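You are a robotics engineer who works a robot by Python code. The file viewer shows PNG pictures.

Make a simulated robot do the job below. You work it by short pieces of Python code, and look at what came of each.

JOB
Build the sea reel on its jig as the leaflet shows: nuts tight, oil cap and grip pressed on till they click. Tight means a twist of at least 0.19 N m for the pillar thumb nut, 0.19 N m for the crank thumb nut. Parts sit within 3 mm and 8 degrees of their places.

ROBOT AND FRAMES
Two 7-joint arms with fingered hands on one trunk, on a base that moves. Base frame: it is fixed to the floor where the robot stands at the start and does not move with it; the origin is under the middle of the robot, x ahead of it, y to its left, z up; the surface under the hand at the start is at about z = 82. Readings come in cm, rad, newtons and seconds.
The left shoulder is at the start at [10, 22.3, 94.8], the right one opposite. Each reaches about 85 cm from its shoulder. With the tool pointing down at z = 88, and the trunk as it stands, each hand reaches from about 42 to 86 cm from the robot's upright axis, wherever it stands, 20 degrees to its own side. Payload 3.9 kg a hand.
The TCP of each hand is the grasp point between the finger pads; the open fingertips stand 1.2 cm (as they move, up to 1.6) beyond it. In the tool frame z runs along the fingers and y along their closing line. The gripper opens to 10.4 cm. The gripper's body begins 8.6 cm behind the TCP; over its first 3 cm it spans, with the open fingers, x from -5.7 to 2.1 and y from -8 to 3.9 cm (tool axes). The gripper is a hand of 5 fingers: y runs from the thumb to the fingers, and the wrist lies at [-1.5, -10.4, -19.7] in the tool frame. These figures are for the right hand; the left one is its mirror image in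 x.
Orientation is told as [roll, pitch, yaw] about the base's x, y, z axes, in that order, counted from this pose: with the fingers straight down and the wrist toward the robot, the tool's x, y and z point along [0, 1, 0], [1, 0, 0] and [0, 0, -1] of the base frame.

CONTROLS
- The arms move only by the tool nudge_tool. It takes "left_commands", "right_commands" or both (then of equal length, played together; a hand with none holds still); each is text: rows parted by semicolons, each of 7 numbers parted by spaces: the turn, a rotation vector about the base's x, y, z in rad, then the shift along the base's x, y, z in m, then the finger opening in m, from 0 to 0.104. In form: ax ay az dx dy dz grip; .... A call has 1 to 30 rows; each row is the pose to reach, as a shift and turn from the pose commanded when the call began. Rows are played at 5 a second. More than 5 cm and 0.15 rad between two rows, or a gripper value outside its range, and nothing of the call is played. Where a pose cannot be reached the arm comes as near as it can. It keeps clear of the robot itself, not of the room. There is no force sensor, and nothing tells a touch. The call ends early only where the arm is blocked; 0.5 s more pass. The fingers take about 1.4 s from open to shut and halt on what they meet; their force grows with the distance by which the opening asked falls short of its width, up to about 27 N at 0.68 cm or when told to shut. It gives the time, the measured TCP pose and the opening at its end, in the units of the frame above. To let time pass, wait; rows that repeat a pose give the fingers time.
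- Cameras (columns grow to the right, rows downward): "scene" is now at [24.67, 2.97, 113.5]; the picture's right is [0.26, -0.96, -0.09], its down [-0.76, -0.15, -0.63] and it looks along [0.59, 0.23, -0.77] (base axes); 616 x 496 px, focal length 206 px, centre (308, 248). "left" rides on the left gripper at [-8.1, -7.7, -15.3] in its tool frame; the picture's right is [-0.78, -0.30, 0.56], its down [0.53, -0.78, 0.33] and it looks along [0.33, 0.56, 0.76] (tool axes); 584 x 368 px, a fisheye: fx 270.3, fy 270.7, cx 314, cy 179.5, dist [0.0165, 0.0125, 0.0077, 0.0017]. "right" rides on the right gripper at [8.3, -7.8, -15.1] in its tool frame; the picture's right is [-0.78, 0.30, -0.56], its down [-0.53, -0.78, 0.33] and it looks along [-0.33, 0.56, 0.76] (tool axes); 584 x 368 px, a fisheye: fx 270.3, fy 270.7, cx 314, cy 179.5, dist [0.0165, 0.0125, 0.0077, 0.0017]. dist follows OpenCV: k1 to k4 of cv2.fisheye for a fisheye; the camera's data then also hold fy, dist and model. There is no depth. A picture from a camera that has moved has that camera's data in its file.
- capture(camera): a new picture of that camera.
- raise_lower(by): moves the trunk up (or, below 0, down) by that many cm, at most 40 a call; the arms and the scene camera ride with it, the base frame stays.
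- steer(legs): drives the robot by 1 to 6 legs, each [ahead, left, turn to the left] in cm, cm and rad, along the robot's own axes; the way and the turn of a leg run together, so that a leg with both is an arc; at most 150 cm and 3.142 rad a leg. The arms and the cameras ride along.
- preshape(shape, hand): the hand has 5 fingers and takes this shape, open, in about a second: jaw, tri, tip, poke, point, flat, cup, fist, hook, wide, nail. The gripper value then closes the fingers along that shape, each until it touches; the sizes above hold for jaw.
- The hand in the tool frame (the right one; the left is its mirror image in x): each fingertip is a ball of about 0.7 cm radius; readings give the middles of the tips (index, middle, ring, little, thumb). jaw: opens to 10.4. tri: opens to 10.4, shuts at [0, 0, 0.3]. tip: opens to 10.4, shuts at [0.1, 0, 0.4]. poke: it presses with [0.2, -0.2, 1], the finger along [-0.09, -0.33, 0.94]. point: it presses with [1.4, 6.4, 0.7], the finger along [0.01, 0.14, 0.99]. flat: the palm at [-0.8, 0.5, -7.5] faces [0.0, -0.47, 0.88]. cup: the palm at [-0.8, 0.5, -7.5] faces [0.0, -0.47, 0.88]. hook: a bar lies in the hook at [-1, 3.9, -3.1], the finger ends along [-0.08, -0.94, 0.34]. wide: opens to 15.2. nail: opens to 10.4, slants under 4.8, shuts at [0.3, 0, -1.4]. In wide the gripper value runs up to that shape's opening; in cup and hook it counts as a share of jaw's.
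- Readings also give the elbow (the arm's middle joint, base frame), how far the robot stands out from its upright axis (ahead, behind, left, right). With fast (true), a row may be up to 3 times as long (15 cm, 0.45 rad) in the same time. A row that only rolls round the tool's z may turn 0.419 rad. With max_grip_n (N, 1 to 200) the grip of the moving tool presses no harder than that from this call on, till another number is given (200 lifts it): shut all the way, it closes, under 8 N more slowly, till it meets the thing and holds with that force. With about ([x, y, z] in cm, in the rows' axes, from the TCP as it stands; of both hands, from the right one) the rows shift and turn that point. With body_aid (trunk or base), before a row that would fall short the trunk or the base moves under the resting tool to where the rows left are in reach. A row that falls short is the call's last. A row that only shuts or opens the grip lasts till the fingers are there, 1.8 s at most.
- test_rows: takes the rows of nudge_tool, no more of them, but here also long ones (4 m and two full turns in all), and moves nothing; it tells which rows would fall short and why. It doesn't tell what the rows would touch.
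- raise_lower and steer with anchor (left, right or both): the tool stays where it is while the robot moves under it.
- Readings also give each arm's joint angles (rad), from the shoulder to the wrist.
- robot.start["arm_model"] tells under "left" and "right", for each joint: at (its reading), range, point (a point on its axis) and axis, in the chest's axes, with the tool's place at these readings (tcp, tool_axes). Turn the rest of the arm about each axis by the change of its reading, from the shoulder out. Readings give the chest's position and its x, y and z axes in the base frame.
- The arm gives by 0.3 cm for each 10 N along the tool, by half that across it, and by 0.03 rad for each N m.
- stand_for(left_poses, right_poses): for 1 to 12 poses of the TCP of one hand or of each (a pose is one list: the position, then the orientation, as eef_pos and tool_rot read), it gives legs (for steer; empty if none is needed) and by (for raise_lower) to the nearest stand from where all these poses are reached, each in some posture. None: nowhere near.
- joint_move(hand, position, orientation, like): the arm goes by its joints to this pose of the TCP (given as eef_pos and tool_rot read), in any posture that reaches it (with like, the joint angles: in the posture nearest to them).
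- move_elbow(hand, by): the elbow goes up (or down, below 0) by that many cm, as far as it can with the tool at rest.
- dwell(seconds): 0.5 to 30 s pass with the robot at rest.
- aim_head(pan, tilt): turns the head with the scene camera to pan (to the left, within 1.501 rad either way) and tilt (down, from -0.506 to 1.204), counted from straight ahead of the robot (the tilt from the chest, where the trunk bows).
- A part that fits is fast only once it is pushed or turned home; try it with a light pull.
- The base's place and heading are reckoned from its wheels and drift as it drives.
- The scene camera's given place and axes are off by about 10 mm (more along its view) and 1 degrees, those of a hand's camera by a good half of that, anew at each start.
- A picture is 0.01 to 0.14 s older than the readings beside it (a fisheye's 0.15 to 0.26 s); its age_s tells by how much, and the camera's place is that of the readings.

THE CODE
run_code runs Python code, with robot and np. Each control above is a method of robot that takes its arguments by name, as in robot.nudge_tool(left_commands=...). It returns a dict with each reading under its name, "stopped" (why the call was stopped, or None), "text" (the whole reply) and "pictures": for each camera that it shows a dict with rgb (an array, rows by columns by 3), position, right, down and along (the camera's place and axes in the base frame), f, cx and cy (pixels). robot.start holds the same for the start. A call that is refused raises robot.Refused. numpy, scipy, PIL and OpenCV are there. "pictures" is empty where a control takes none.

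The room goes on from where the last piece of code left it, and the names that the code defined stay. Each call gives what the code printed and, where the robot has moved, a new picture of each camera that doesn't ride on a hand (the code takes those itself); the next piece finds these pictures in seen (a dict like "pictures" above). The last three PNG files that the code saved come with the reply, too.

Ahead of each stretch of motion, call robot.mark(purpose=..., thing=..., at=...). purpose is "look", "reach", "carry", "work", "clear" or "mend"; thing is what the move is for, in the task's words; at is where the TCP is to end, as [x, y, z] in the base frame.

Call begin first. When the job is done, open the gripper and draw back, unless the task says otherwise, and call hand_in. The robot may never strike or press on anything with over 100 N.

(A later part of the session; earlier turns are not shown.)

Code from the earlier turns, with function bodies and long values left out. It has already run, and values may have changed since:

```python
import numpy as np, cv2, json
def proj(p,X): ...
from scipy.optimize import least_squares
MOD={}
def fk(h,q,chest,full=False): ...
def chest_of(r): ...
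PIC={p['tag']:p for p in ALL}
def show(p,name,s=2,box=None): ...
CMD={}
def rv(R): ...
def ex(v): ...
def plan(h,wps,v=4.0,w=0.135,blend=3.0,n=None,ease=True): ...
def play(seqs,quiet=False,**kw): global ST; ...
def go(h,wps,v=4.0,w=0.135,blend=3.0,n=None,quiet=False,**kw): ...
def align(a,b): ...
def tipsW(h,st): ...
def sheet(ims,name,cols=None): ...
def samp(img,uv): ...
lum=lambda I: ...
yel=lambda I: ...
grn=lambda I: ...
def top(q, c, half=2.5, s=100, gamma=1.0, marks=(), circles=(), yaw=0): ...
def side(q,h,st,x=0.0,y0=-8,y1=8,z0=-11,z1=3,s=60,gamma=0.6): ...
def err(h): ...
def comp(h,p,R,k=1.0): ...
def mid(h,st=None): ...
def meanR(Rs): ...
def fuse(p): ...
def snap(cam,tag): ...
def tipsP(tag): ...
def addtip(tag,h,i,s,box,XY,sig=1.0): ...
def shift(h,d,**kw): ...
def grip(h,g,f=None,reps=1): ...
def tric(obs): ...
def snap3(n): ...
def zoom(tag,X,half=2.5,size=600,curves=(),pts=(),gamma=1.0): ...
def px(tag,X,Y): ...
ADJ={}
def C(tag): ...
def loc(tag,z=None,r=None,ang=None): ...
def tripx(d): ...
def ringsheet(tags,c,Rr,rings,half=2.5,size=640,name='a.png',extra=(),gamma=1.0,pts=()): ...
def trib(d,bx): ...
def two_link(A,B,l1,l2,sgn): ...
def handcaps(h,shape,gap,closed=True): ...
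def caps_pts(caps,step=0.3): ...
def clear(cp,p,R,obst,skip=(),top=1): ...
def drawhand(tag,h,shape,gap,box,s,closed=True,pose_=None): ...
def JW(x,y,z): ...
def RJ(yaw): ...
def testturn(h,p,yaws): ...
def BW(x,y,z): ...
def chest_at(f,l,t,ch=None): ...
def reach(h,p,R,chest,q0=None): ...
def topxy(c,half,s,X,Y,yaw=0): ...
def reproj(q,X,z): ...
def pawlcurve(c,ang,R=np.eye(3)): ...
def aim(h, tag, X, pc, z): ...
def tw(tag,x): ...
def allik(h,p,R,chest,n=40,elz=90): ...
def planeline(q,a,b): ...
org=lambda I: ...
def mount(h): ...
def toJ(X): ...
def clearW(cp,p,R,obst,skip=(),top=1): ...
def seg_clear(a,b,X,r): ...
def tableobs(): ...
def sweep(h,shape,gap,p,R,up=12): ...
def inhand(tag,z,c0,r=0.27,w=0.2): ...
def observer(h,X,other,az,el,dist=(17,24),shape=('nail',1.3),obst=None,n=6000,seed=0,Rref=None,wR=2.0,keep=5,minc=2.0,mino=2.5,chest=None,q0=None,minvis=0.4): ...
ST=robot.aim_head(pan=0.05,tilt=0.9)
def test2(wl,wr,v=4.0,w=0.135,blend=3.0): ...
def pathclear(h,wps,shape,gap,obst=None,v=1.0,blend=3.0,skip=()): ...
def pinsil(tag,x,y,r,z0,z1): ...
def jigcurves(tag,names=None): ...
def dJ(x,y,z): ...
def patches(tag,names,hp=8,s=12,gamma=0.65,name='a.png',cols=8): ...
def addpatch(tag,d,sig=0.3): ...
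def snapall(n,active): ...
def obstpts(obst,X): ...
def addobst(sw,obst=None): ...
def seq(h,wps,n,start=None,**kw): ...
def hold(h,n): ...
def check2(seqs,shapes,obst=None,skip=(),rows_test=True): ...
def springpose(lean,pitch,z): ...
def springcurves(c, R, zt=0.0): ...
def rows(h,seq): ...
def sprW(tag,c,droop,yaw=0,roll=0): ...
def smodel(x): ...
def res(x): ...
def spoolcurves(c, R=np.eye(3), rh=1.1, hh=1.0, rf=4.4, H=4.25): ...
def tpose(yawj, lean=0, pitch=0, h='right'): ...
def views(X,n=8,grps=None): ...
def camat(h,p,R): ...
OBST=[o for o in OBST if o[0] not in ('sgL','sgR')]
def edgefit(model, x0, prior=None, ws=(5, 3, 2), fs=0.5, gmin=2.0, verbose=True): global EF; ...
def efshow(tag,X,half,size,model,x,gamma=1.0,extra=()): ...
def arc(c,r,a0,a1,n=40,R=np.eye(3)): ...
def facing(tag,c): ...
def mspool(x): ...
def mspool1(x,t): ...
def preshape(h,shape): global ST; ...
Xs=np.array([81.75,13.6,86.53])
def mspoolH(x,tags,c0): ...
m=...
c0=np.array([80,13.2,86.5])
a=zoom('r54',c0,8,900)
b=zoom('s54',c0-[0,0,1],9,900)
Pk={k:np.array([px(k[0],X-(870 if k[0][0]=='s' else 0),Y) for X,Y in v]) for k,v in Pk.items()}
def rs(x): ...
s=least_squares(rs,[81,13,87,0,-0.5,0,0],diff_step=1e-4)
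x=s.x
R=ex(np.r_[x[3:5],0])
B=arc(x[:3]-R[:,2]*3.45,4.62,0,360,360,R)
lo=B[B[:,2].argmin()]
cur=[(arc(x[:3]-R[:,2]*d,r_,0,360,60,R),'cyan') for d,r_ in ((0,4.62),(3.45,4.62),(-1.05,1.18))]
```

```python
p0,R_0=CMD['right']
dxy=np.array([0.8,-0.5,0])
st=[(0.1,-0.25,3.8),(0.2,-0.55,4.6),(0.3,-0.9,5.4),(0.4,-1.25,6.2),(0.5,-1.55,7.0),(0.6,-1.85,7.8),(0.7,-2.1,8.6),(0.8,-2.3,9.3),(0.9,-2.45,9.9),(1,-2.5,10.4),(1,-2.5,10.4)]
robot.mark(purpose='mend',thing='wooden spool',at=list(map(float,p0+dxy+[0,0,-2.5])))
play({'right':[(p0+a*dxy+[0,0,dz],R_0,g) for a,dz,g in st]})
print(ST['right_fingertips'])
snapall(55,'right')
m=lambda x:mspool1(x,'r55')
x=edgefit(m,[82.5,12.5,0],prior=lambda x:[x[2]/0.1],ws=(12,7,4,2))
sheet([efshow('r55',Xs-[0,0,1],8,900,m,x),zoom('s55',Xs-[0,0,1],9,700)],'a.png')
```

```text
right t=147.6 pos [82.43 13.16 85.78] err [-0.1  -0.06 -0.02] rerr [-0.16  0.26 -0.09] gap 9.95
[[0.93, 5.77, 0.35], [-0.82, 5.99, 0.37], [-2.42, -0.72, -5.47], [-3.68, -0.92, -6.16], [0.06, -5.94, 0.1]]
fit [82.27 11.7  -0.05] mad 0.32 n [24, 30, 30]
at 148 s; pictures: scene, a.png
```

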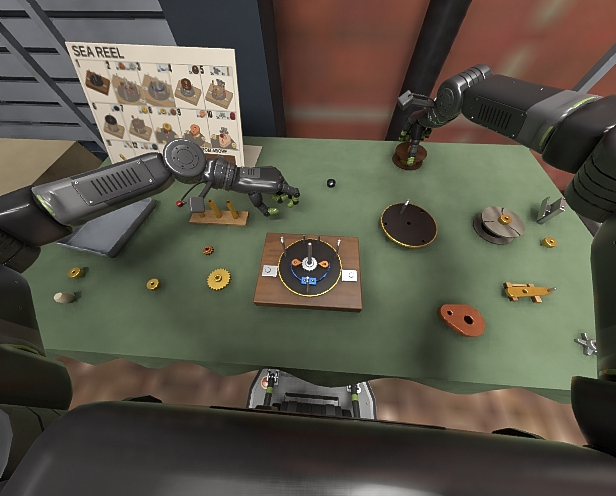

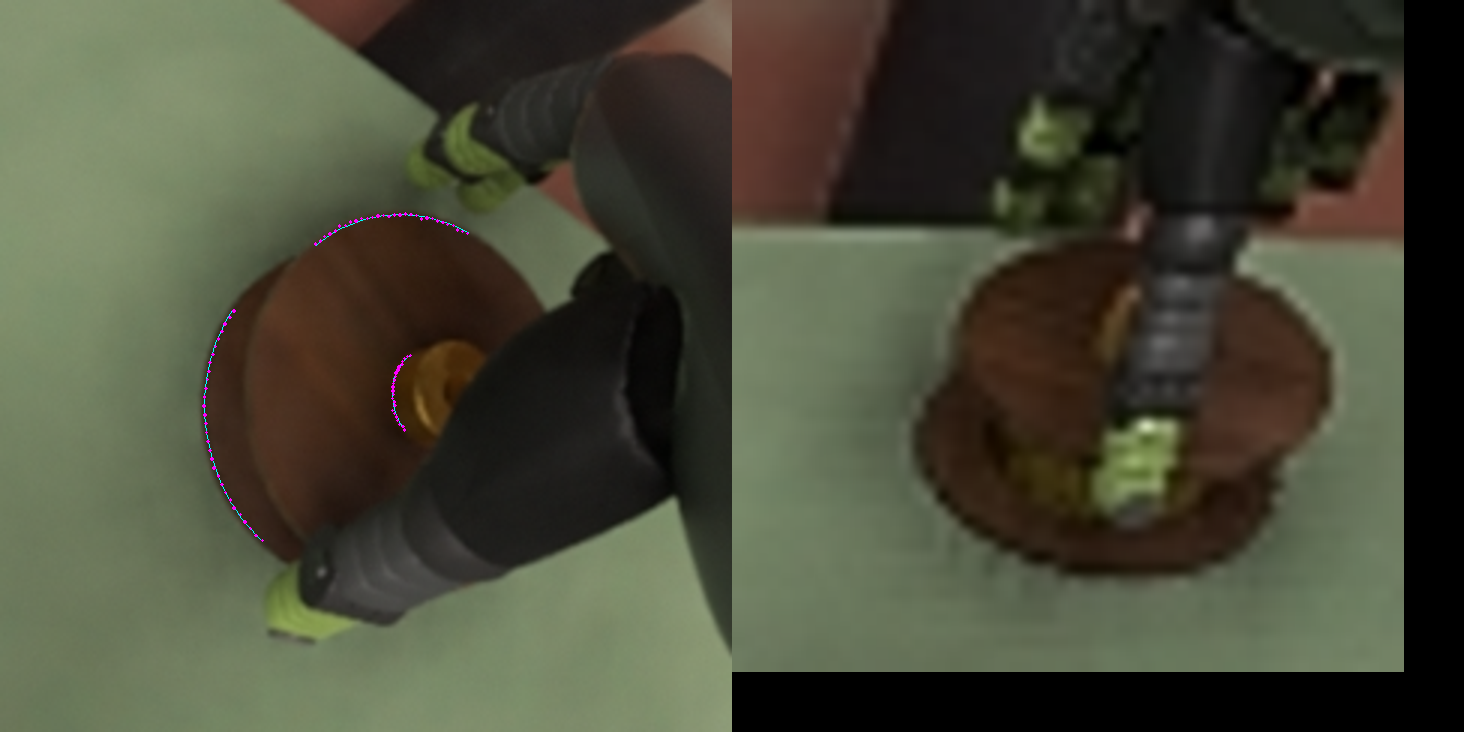

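```python
Xs=np.array([82.27,11.7,86.53])
pcT=np.array([0.03,-0.2,0.3])
tgt=aim('right','r55',Xs,pcT,86.62); p0,R_0=CMD['right']; print(tgt)
robot.mark(purpose='mend',thing='wooden spool',at=list(map(float,tgt)))
up=np.r_[tgt[:2],87.6]
rws=[(p0+[0,0,1.0],R_0,10.4),(0.6*p0+0.4*up+[0,0,1.0],R_0,9.0),(0.25*p0+0.75*up+[0,0,.5],R_0,7.5),(up,R_0,6.0),(up,R_0,4.6),(up-[0,0,.2],R_0,3.7),(0.5*(up+tgt)-[0,0,0.1],R_0,3.7),(tgt,R_0,3.7)]
play({'right':rws})
print(ST['right_fingertips'])
snap('right','r56')
m=lambda x:mspool1(x,'r56')
x=edgefit(m,[82.27,11.7,0],prior=lambda x:[x[2]/0.2],ws=(7,4,2))
pm,Rm=PIC['r56']['tool']; print('flange top in tool',Rm.T@(np.array([x[0],x[1],85.48+x[2]])-pm))
efshow('r56',Xs-[0,0,1],6,900,m,x).save('a.png')
```

```text
[82.59 11.7  86.67]
right t=150.5 pos [82.62 11.68 86.5 ] err [ 0.03 -0.02 -0.17] rerr [-0.1   0.27 -0.09] gap 3.63
[[1.01, 2.58, 0.41], [-0.87, 2.5, 0.39], [-2.42, -0.72, -5.47], [-3.6, -0.86, -6.2], [0.0, -2.64, 0.35]]
fit [82.32 11.74 -0.33] mad 0.29 n [24, 30, 30]
flange top in tool [ 0.03 -0.25  1.37]
at 151 s; pictures: scene, a.png
```

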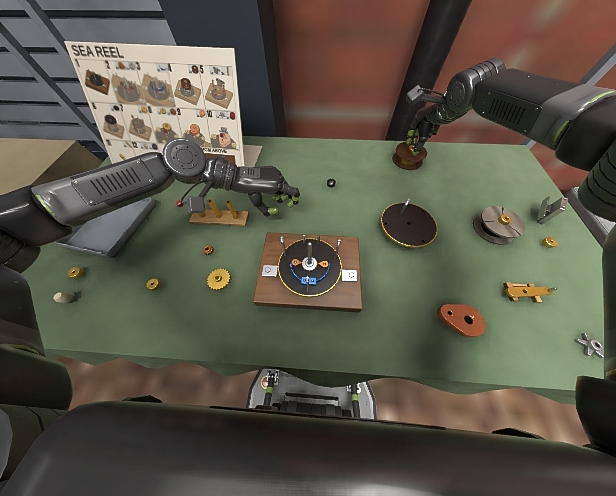

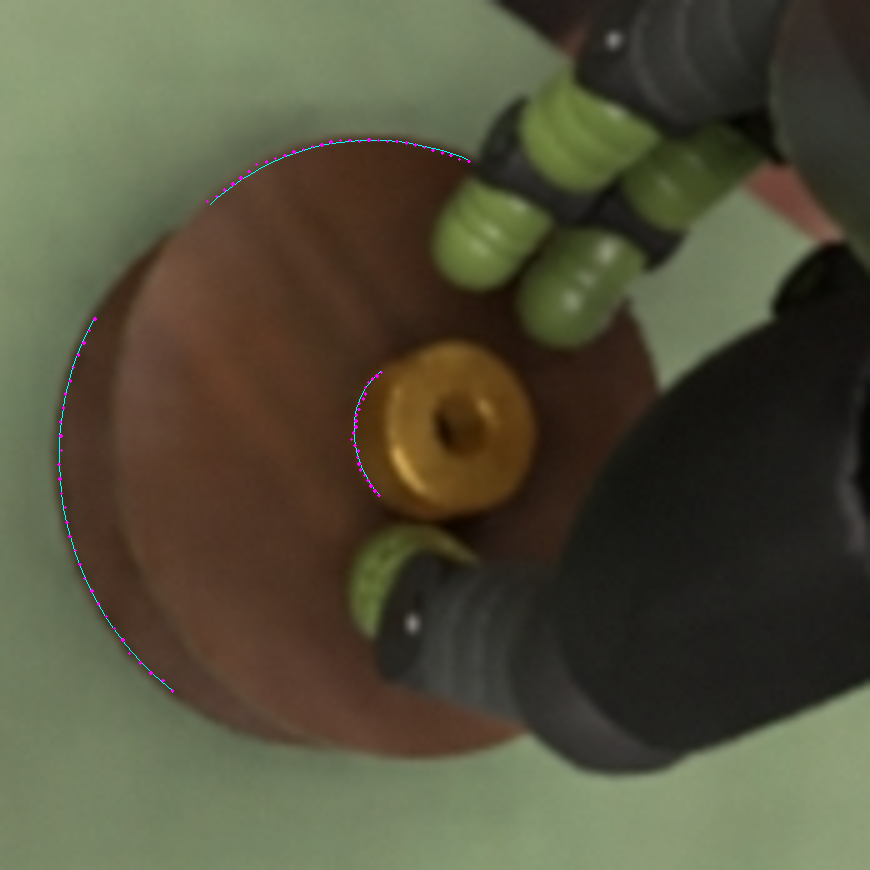

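```python
shift('right',[0,0,-0.32])
print(ST['right_fingertips'])
def spoolin(tag,x0=(82.3,11.7,-0.2),name='a.png',half=6):
    m=lambda x:mspool1(x,tag)
    x=edgefit(m,x0,prior=lambda x:[(x[2]-x0[2])/0.5],ws=(7,4,2))
    pm,Rm=PIC[tag]['tool']; print('flange top in tool',Rm.T@(np.array([x[0],x[1],85.48+x[2]])-pm))
    if name: efshow(tag,np.array([x[0],x[1],85.48+x[2]]),half,900,m,x).save(name)
spoolin('r56',name=None)
snap('right','r57'); spoolin('r57')
```

```text
right t=150.9 pos [82.66 11.67 86.47] err [ 0.07 -0.03  0.12] rerr [-0.08  0.16 -0.09] gap 3.72
[[0.83, 2.64, 0.39], [-0.87, 2.5, 0.39], [-2.42, -0.72, -5.47], [-3.6, -0.86, -6.2], [-0.04, -2.76, 0.27]]
fit [82.33 11.74 -0.34] mad 0.28 n [24, 30, 30]
flange top in tool [ 0.03 -0.25  1.39]
fit [82.37 11.7  -0.2 ] mad 0.25 n [24, 30, 30]
flange top in tool [-0.01 -0.27  1.26]
at 151 s; pictures: scene, a.png
```

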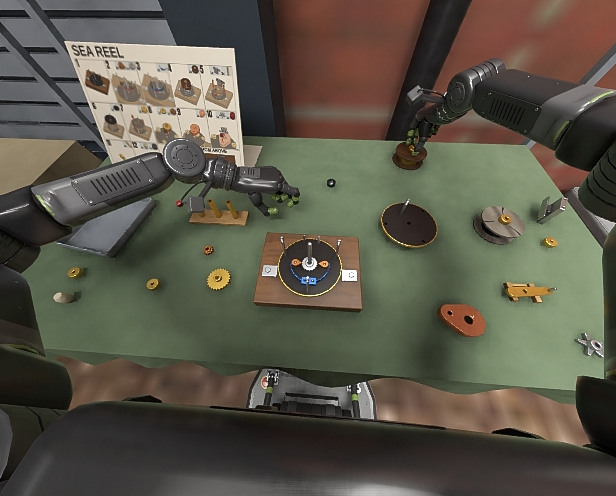

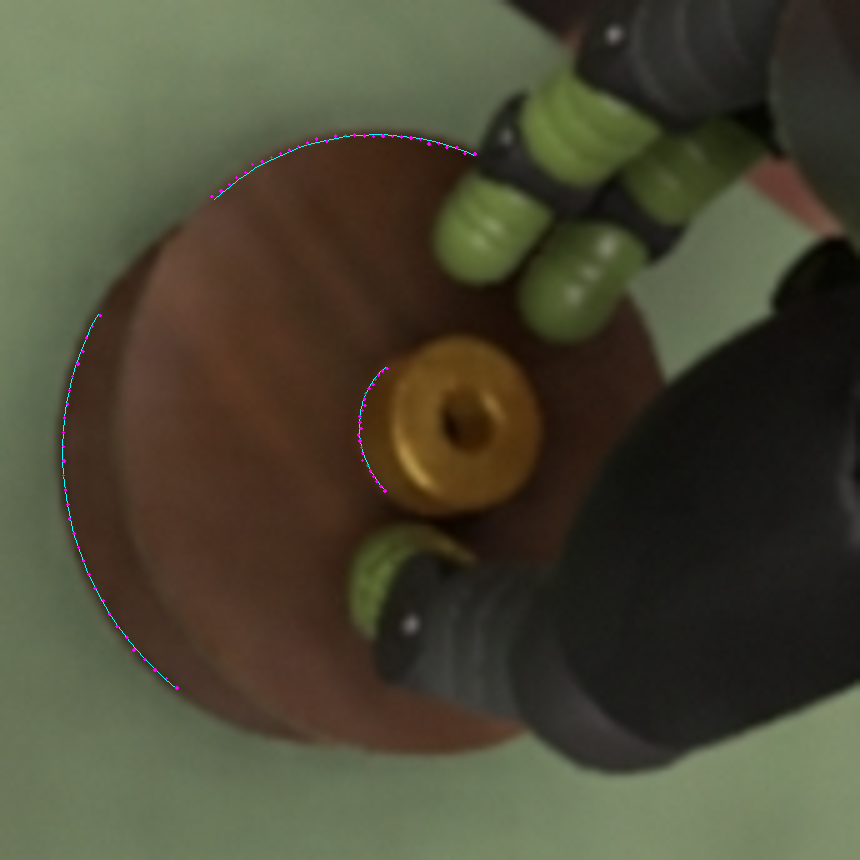

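```python
grip('right',0,200)
print(ST['right_fingertips'])
snap('right','r58'); spoolin('r58')
```

```text
right t=151.7 pos [82.58 11.7  86.51] err [-0.01  0.    0.16] rerr [-0.18  0.38 -0.03] gap 2.33
tips [0.75, 1.71, 0.38] [-0.03, -2.39, 0.4]
[[0.75, 1.71, 0.38], [-0.89, 1.61, 0.44], [-2.42, -0.72, -5.47], [-3.6, -0.86, -6.2], [-0.03, -2.39, 0.4]]
fit [82.3  11.68 -0.18] mad 0.25 n [24, 30, 30]
flange top in tool [-0.04 -0.25  1.25]
at 152 s; pictures: scene, a.png
```

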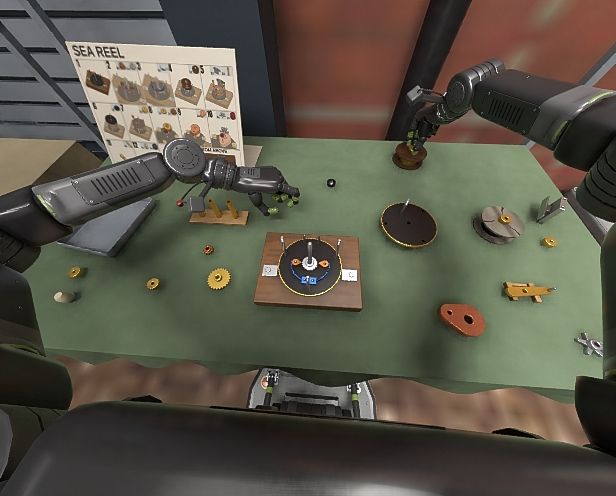

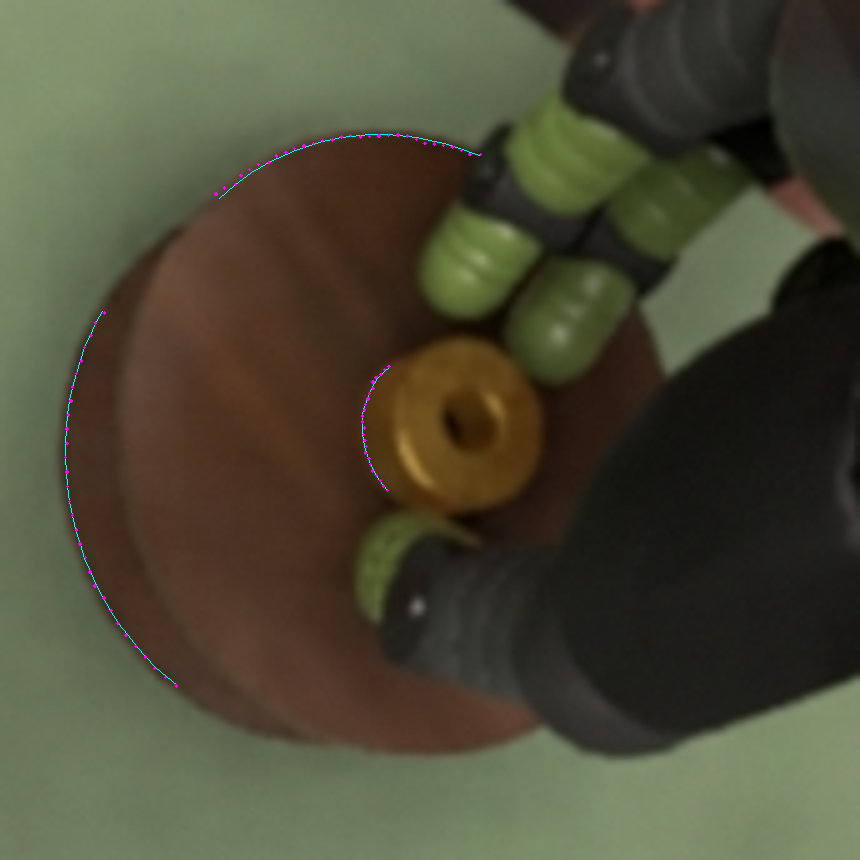

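```python
p0,R_0=CMD['right']
play({'right':[(p0+[0,0,0.2],R_0,0)]*3})
print(ST['right_fingertips'])
snap('right','r59'); spoolin('r59')
```

```text
right t=153.0 pos [82.6  11.64 86.44] err [ 0.01 -0.06 -0.11] rerr [-0.2   0.14 -0.15] gap 1.16
[[0.79, 1.2, 0.41], [-0.4, 1.2, 0.44], [-2.51, -0.69, -6.2], [-3.62, -0.72, -6.74], [-0.01, -1.91, 0.33]]
fit [82.2  11.91 -0.24] mad 0.22 n [24, 30, 30]
flange top in tool [ 0.23 -0.36  1.25]
at 153 s; pictures: scene, a.png
```

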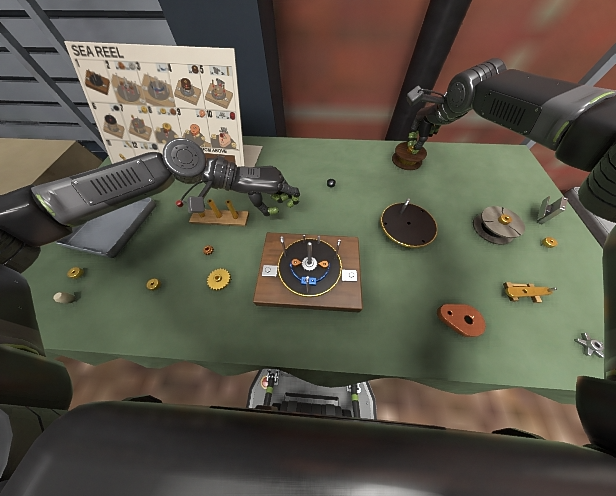

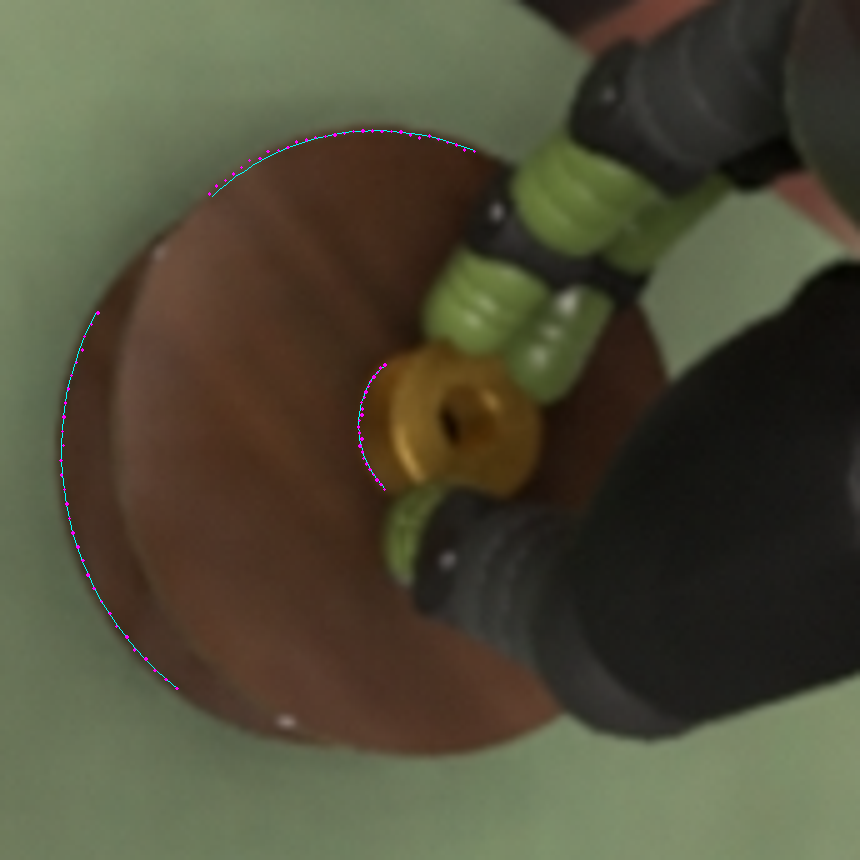

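```python
robot.mark(purpose='carry',thing='wooden spool',at=list(map(float,JW(0,0,91.4))))
shift('right',[0,0,0.8],v=0.25)
print(ST['right_fingertips'])
snapall(60,'right')
def spool5(t,c_t=(0.2,-0.35,1.25),name='a.png'):
    c0=tw(t,c_t)
    def m(x):
        c=c0+x[:3]; R=ex(np.r_[x[3:5],0]); a=facing(t,c)
        return [(t,arc(c,1.18,a-70,a+30,24,R),yel,-1),(t,arc(c,4.62,a-110,a-60,30,R),None,0),(t,arc(c-R[:,2]*3.3,4.62,a-45,a+35,30,R),None,0),(t,arc(c,4.62,a+50,a+80,20,R),None,0),(t,arc(c,4.62,a+172,a+185,8,R),None,0)]
    x=edgefit(m,[0,0,0,0,0],prior=lambda x:[x[2]/0.3,x[3]/0.1,x[4]/0.1],ws=(6,4,2))
    pm,Rm=PIC[t]['tool']; ax=ex(np.r_[x[3:5],0])[:,2]; print('tilt',np.degrees(x[3:5]),'in tool',Rm.T@(c0+x[:3]-pm-ADJ.get(t,0)),'axis in tool',np.round(Rm.T@ax,3))
    if name: efshow(t,c0,6,900,m,x).save(name)
    return c0+x[:3],ax
spool5('r59',name=None); spool5('r60')
```

```text
right t=154.5 pos [82.56 11.76 87.16] err [-0.03  0.06 -0.19] rerr [-0.1   0.27 -0.09] gap 0.72
[[1.18, 1.81, 0.61], [-1.07, -0.42, -0.3], [-2.47, -0.53, -6.47], [-3.73, -0.52, -6.91], [-0.12, -0.97, 0.13]]
fit [-0.14  0.11  0.26  0.01 -0.  ] mad 0.13 n [24, 30, 30, 20, 6]
tilt [ 0.3  -0.05] in tool [ 0.33 -0.47  0.99] axis in tool [-0.01 -0.   -1.  ]
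fit [ 0.45  0.41  0.23 -0.07  0.12] mad 0.17 n [24, 30, 30, 15, 6]
tilt [-3.74  6.88] in tool [0.53 0.15 1.02] axis in tool [ 0.04  0.12 -0.99]
at 155 s; pictures: scene, a.png
```

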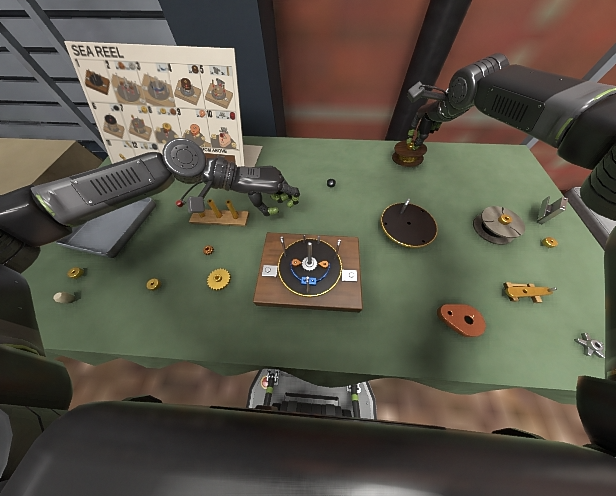

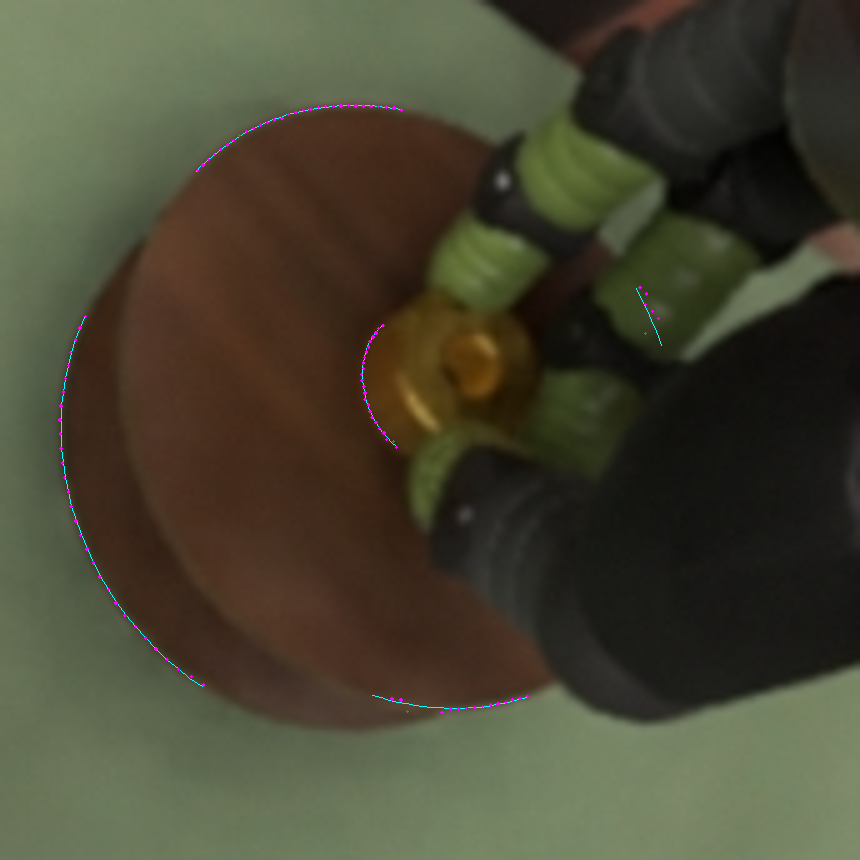

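```python
c,ax=spool5('r60',(0.53,0.15,1.02),name=None)
p0,R_0=CMD['right']; dR=align(ax,np.array([0,0,1.])); pm=PIC['r60']['tool'][0]
piv=p0+(c-pm)
p1=piv+dR@(p0-piv)+[0,0,0.8]
go('right',[(p1,dR@R_0)],v=0.3,w=0.03)
print(ST['right_fingertips'])
snapall(61,'right')
c,ax=spool5('r61',(0.53,0.15,1.02))
print(ST['right_joint angles'])
```

```text
fit [ 0.   -0.    0.   -0.06  0.12] mad 0.17 n [24, 30, 30, 15, 5]
tilt [-3.69  6.9 ] in tool [0.53 0.15 1.02] axis in tool [ 0.04  0.12 -0.99]
right t=156.1 pos [82.32 11.75 88.02] err [-0.15  0.12 -0.08] rerr [-0.01 -0.04 -0.1 ] gap 0.56
[[0.88, 1.93, 0.64], [-1.07, -0.62, -0.42], [-2.47, -0.53, -6.47], [-3.73, -0.52, -6.91], [0.12, -1.2, 0.21]]
fit [-0.03 -0.   -0.1   0.01 -0.01] mad 0.17 n [24, 30, 30, 19, 6]
tilt [ 0.39 -0.66] in tool [0.53 0.1  1.12] axis in tool [ 0.04  0.12 -0.99]
[1.948, 0.565, -2.075, 1.051, 1.527, -0.644, 0.649]
at 156 s; pictures: scene, a.png
```

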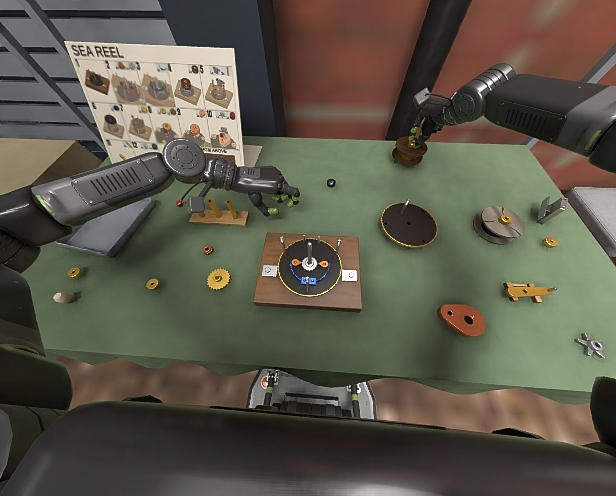

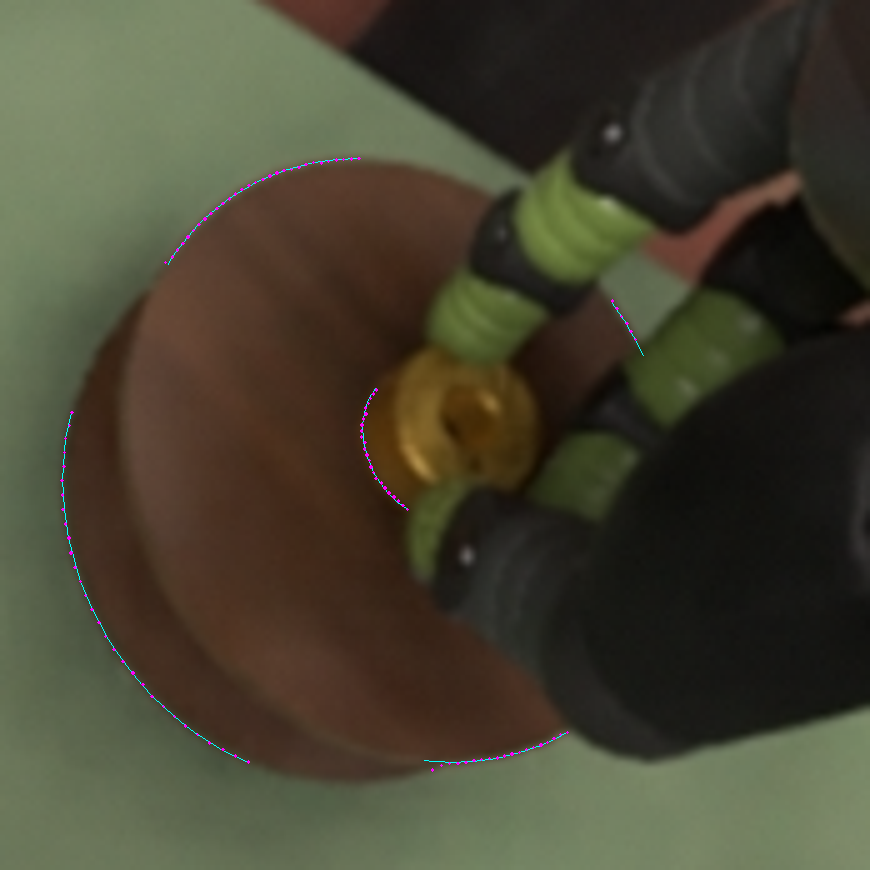

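```python
ST=robot.dwell(seconds=1.5)
print(ST['right_fingertips'],ST['right_finger_gap'])
snap('right','r62')
c,ax=spool5('r62',(0.53,0.1,1.12))
```

```text
[[0.88, 1.93, 0.64], [-1.03, -0.57, -0.34], [-2.47, -0.53, -6.47], [-3.73, -0.52, -6.91], [0.18, -1.3, 0.29]] 0.56
fit [-0.07  0.13 -0.04  0.04 -0.03] mad 0.18 n [24, 30, 30, 20, 8]
tilt [ 2.48 -1.53] in tool [0.67 0.04 1.16] axis in tool [ 0.    0.1  -0.99]
at 158 s; pictures: scene, a.png
```

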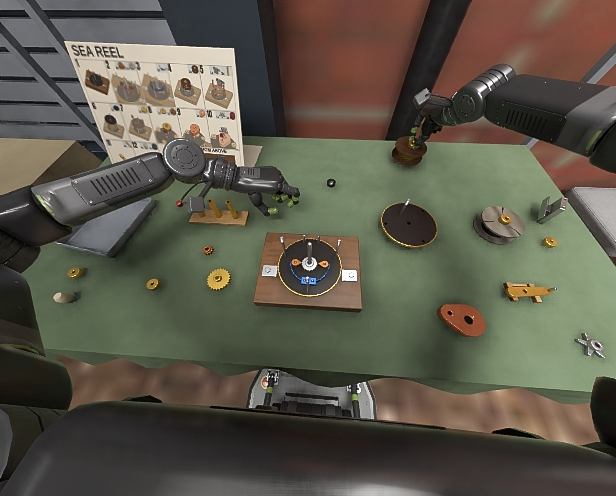

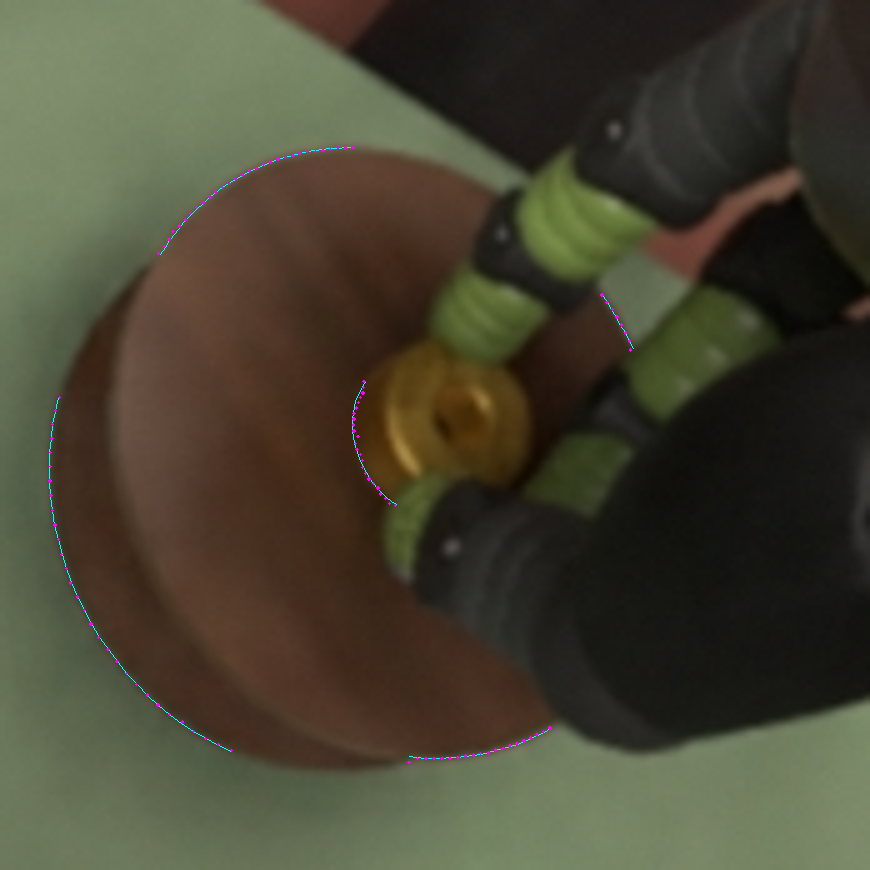

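```python
ST=robot.dwell(seconds=2)
print(ST['right_fingertips'],ST['right_finger_gap'])
snap('right','r63')
c,ax=spool5('r63',(0.67,0.04,1.16))
```

```text
[[0.94, 1.84, 0.49], [-1.03, -0.57, -0.34], [-2.47, -0.53, -6.47], [-3.73, -0.52, -6.91], [0.14, -1.18, 0.32]] 0.55
fit [ 0.04 -0.14  0.02  0.02 -0.03] mad 0.17 n [24, 30, 30, 19, 6]
tilt [ 1.31 -1.47] in tool [0.52 0.06 1.14] axis in tool [ 0.02  0.1  -0.99]
at 160 s; pictures: scene, a.png
```

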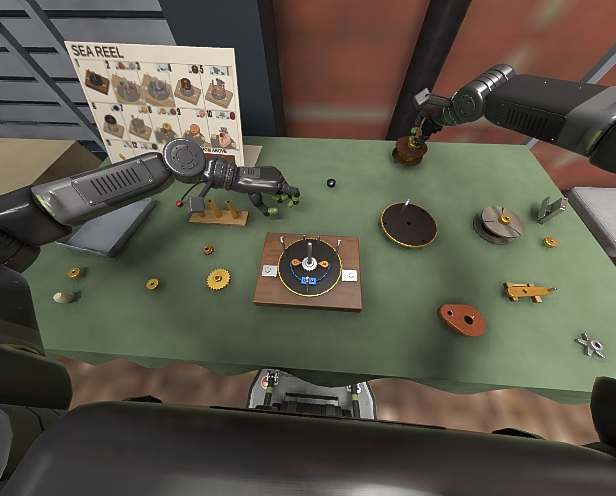

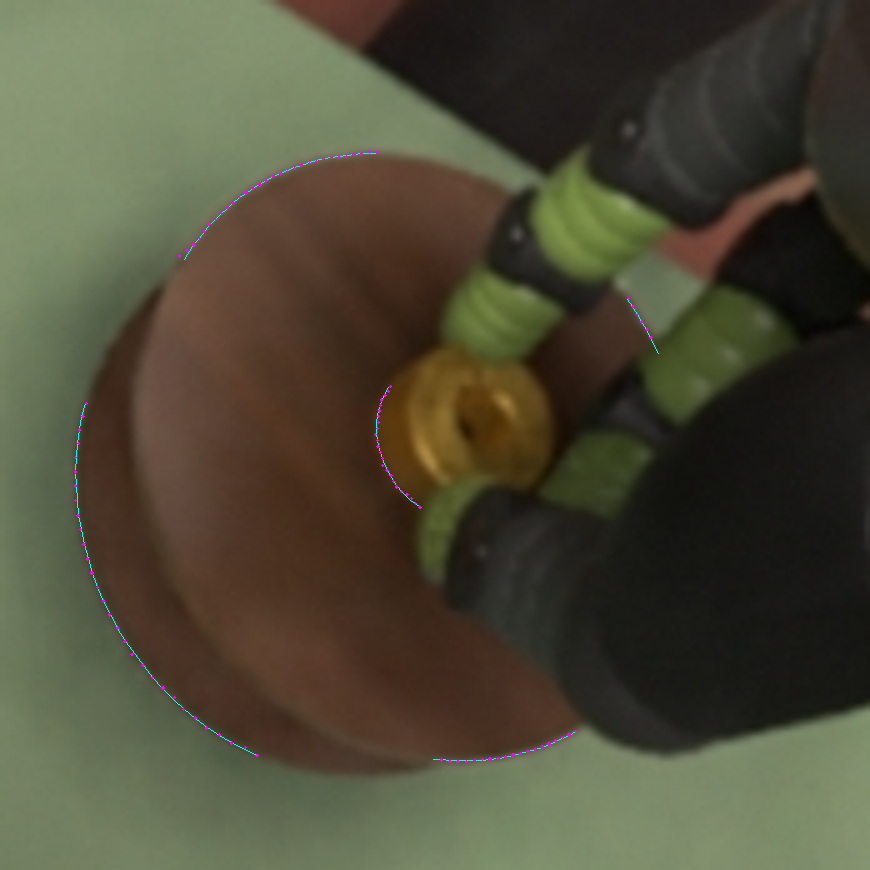

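```python
axT=np.array([0.02,0.105,-0.994]); axT/=np.linalg.norm(axT); cT=np.array([0.57,0.06,1.14])
def holdpose(yaw,axT,h='right'):
    R=tpose(yaw,0,h=h); return align(R@axT,np.array([0,0,1.]))@R
for yaw in range(10,60,5):
    R=holdpose(yaw,axT); p=JW(0,0,90.2)-R@cT
    print(yaw,[clearW(caps_pts(handcaps('right','tri',g)),p,R,OBST,skip=('spindle',))[0] for g in (2.4,4.0)])
Rj=holdpose(30,axT); pj=JW(0,0,98.9)-Rj@cT
p0,R_0=CMD['right']
sR=plan('right',[(p0+[-2,1,3],None),(np.array([52,26.5,100.5]),ex(0.7*rv(Rj@R_0.T))@R_0),(pj+[2.5,-1,0.8],Rj),(pj,Rj)],v=2.8,w=0.06,blend=4)
pcL=np.array([-0.27,-0.07,-1.42]); P1=np.array([47.75,55.85,88.7])
RL=tpose(-130,0,h='left'); pL=P1+[0,0,2.6]-RL@pcL
q0,Q0=CMD['left']
sL=plan('left',[(q0+[0,2,4.5],ex(0.2*rv(RL@Q0.T))@Q0,2.5),(pL+[0,-2,1.5],ex(0.9*rv(RL@Q0.T))@Q0,2.5),(pL,RL,2.5)],n=len(sR),blend=2)
check2({'left':sL,'right':sR},{'left':('nail',2.5),'right':('tri',2.4)})
q,e=reach('left',pL,RL,chest_of(ST)); print(q,e,fk('left',q,chest_of(ST),True)[2][3:])
q,e=reach('right',pj,Rj,chest_of(ST)); print(q,e,fk('right',q,chest_of(ST),True)[2][3:])
print(np.array([s_[0] for s_ in sR]))
```

```text
10 [(1.57, 'stF', 'tprox'), (1.06, 'stF', 'tprox')]
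15 [(1.81, 'stF', 'tprox'), (1.37, 'stF', 'tprox')]
20 [(2.07, 'stF', 'tprox'), (1.71, 'stF', 'tprox')]
25 [(2.36, 'stF', 'tprox'), (2.07, 'stF', 'tprox')]
30 [(2.65, 'stF', 'tprox'), (2.43, 'stF', 'tprox')]
35 [(2.89, 'stR', 'rmid'), (2.71, 'stL', 'imid')]
40 [(2.93, 'stL', 'imid'), (2.49, 'stL', 'imid')]
45 [(2.8, 'stL', 'imid'), (2.29, 'stL', 'imid')]
50 [(2.68, 'stL', 'imid'), (2.11, 'stL', 'imid')]
55 [(2.59, 'stL', 'imid'), (1.97, 'stL', 'imid')]
20 rows {'left': (1.76, 'p1', 'itip', 19), 'right': (0.71, 'spool', 'ttip', 0), 'both': (16.6, 17)}
every row is in reach
[ 1.71  0.81 -1.46  1.4   2.2  -1.72 -1.6 ] 3.335431554226475e-05 [[ 26.27  74.37 106.75]
 [ 35.88  72.25 107.63]
 [ 54.56  63.87 109.61]
 [ 52.87  61.02 105.21]]
[ 2.54  0.43 -1.8   2.37  1.4  -1.02  1.59] 1.3623256354928852e-05 [[ 36.25  -4.01 128.8 ]
 [ 34.88   5.44 126.28]
 [ 29.07  23.57 118.5 ]
 [ 31.92  26.02 114.48]]
[[ 81.51  12.11  89.55]
 [ 79.44  13.13  91.08]
 [ 77.16  14.25  92.2 ]
 [ 74.76  15.41  92.99]
 [ 72.36  16.58  93.78]
 [ 69.96  17.75  94.57]
 [ 67.57  18.92  95.36]
 [ 65.17  20.09  96.15]
 [ 62.77  21.25  96.95]
 [ 60.37  22.42  97.74]
 [ 57.97  23.59  98.53]
 [ 55.58  24.76  99.32]
 [ 53.14  25.93 100.  ]
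 [ 50.66  27.1  100.43]
 [ 48.13  28.25 100.6 ]
 [ 45.6   29.4  100.67]
 [ 43.06  30.54 100.73]
 [ 40.52  31.67 100.62]
 [ 38.5   32.53 100.33]
 [ 37.51  32.93 100.02]]
at 160 s; pictures: scene
```

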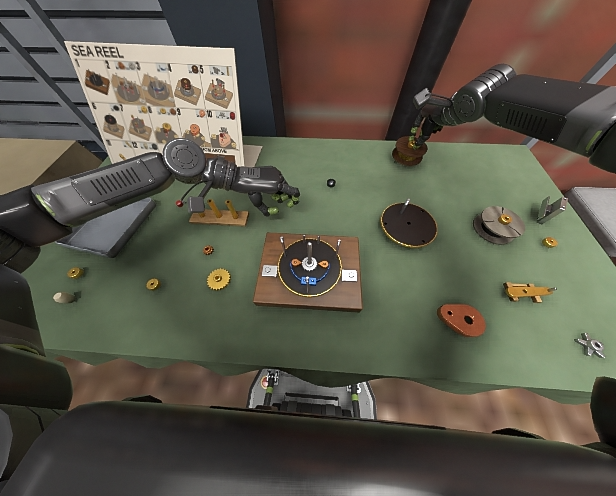

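```python
print(MOD['right']['rng'].T)
Rj=holdpose(43,axT); pj=JW(0,0,98.9)-Rj@cT
for z in (0,-8.7):
    q,e=reach('right',pj+[0,0,z],Rj,chest_of(ST)); print(q,e)
sR=plan('right',[(p0+[-2,1,3],None),(np.array([52,26.5,100.5]),ex(0.7*rv(Rj@R_0.T))@R_0),(pj+[2.5,-1,0.6],Rj),(pj,Rj)],v=2.8,w=0.06,blend=4)
sL=plan('left',[(q0+[0,2,4.5],ex(0.2*rv(RL@Q0.T))@Q0,2.5),(pL+[0,-2,1.5],ex(0.9*rv(RL@Q0.T))@Q0,2.5),(pL,RL,2.5)],n=len(sR),blend=2)
check2({'left':sL,'right':sR},{'left':('nail',2.5),'right':('tri',2.4)})
robot.mark(purpose='carry',thing='wooden spool',at=list(map(float,pj-[0,0,8.6])))
play({'left':sL,'right':sR})
print(ST['right_fingertips'])
snapall(64,'right')
show(PIC['l64'],'b.png',2); show(PIC['r64'],'a.png',2)
```

```text
[[-1.15 -0.4  -2.57  0.03 -2.86 -2.01 -3.  ]
 [ 2.97  2.57  2.57  2.51  2.86  2.01  3.  ]]
[ 2.51  0.52 -1.83  2.36  1.43 -0.85  1.3 ] 0.004980218109947993
[ 2.27  0.46 -1.93  2.44  0.99 -0.92  1.55] 0.002863788663545347
20 rows {'left': (1.76, 'p1', 'itip', 19), 'right': (0.71, 'spool', 'ttip', 0), 'both': (16.3, 16)}
every row is in reach
left t=164.6 pos [48.09 55.51 89.85] err [ 0.14 -0.14 -0.03] rerr [-0.08 -0.02  0.13] gap 2.56
right t=164.6 pos [37.63 33.08 99.93] err [ 0.    0.09 -0.09] rerr [-0.24  0.18  0.06] gap 0.56
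[[0.9, 1.9, 0.55], [-1.03, -0.57, -0.34], [-2.47, -0.53, -6.47], [-3.73, -0.52, -6.91], [0.02, -1.18, 0.26]]
at 165 s; pictures: scene, b.png, a.png
```

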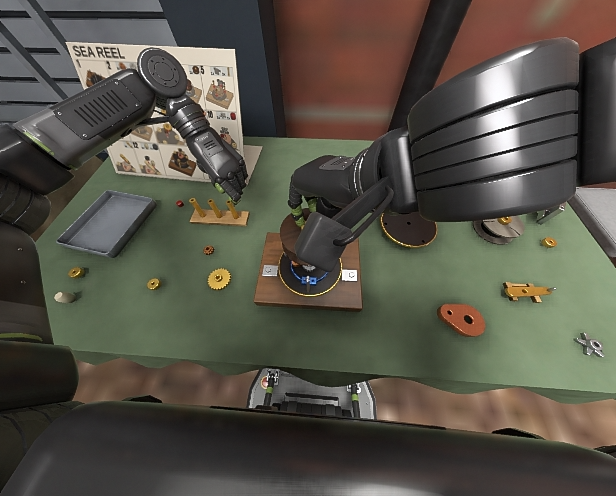

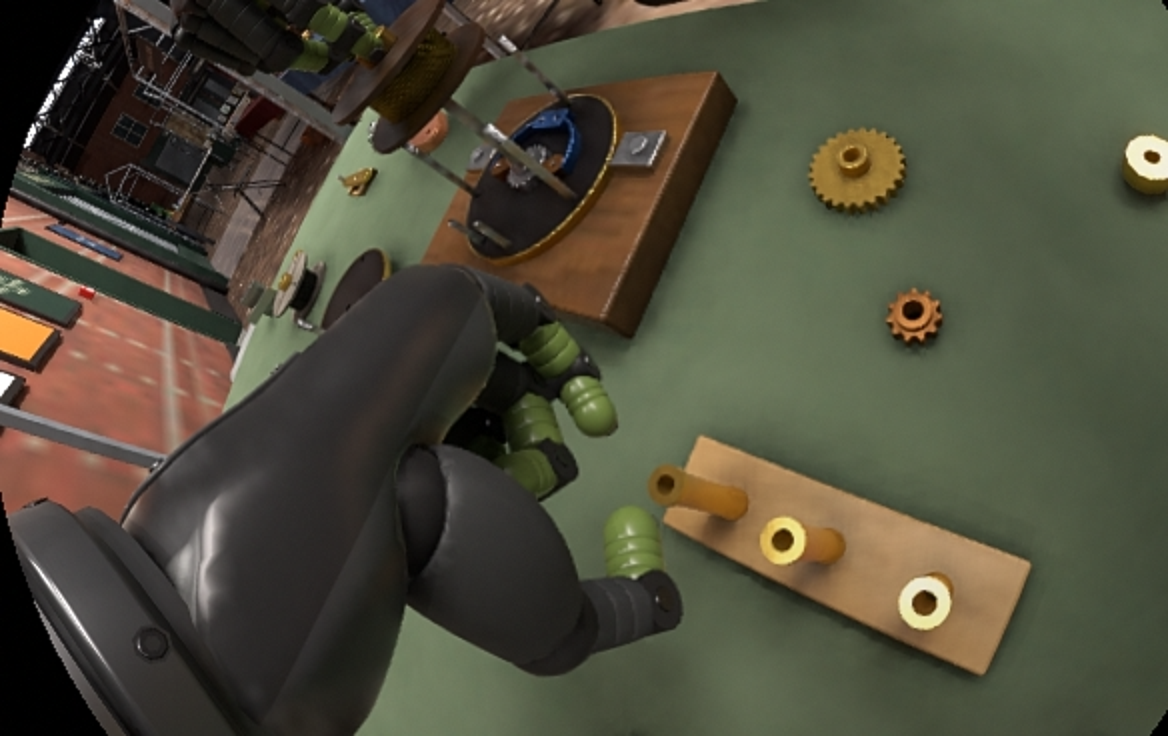

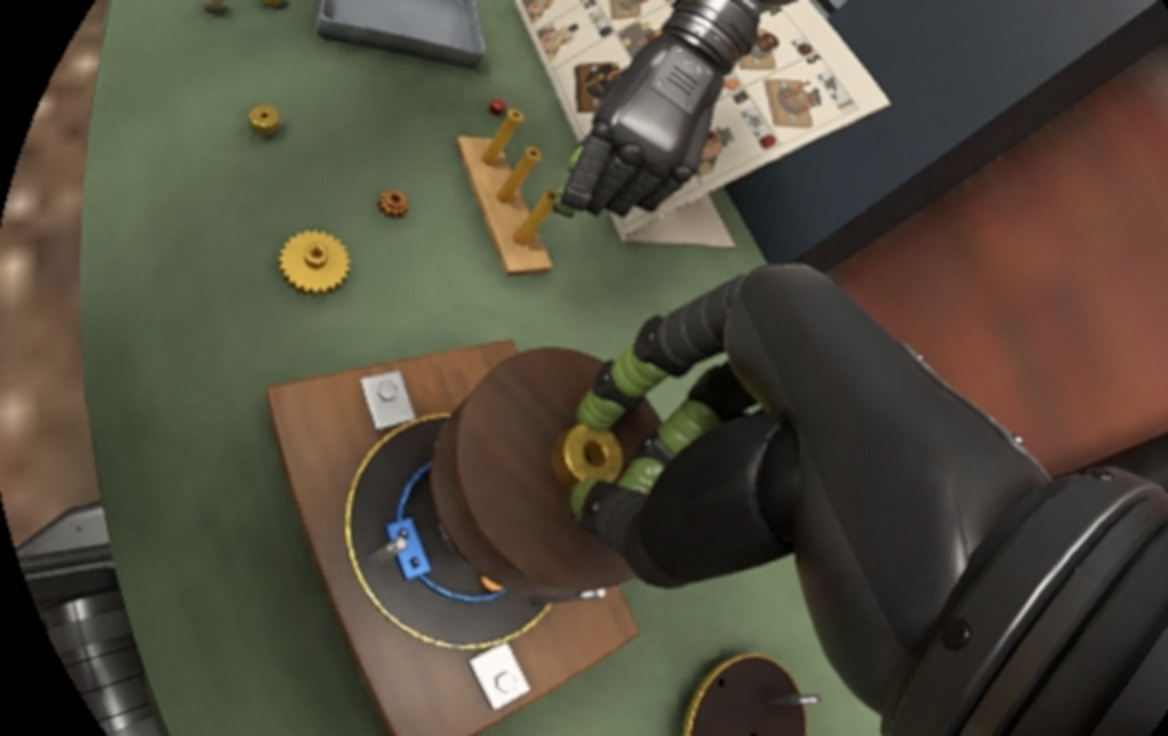

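```python
loc('r64',ang=[(100,290)]); loc('l64')
def spool2(tr,tl,c0,name='a.png'):
    def m(x):
        c=c0+x[:3]; R=ex(np.r_[x[3:5],0]); t=tr; a=facing(t,c)
        out=[(t,arc(c,1.18,a-70,a+30,24,R),yel,-1),(t,arc(c,4.62,a-110,a-60,30,R),None,0),(t,arc(c-R[:,2]*3.3,4.62,a-35,a+35,30,R),None,0),(t,arc(c,4.62,a+50,a+80,20,R),None,0)]
        if tl:
            t=tl; a=facing(t,c)
            out+=[(t,arc(c-R[:,2]*3.4,4.62,a-85,a+85,40,R),None,0),(t,arc(c,4.62,a+70,a+130,14,R),None,0),(t,arc(c,4.62,a-130,a-70,14,R),None,0)]
        return out
    x=edgefit(m,[0,0,0,0,0],prior=lambda x:[x[2]/0.3,x[3]/0.1,x[4]/0.1],ws=(4,3,2))
    c=c0+x[:3]; ax=ex(np.r_[x[3:5],0])[:,2]; pm,Rm=PIC[tr]['tool']
    print('tilt',np.degrees(x[3:5]),'in tool',Rm.T@(c-pm-ADJ.get(tr,0)),np.round(Rm.T@ax,3),'top',toJ(c),'mouth',toJ(c-3.45*ax))
    sheet([efshow(t,c0-[0,0,4],9,900,m,x,extra=jigcurves(t),gamma=.8) for t in (tr,tl) if t],name)
    return c,ax
c,ax=spool2('r64',None,tw('r64',cT))
c,ax=spool2('r64','l64',tw('r64',cT))
```

```text
r64 adj [-0.06  0.08  0.  ] r 6.51 rms 0.013 n 95
l64 adj [-0.04  0.07  0.  ] r 6.58 rms 0.051 n 168
fit [-0.01 -0.03  0.01  0.01 -0.  ] mad 0.22 n [24, 30, 27, 17]
tilt [ 0.31 -0.16] in tool [0.56 0.03 1.13] [ 0.02  0.1  -0.99] top [[-0.08  0.19 98.81]] mouth [[-0.07  0.21 95.36]]
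fit [ 0.08  0.04 -0.16 -0.01  0.01] mad 0.45 n [24, 30, 28, 16, 32, 0, 14]
tilt [-0.7   0.69] in tool [0.53 0.12 1.3 ] [ 0.02  0.12 -0.99] top [[ 0.01  0.24 98.64]] mouth [[-0.04  0.21 95.19]]
at 165 s; pictures: a.png
```

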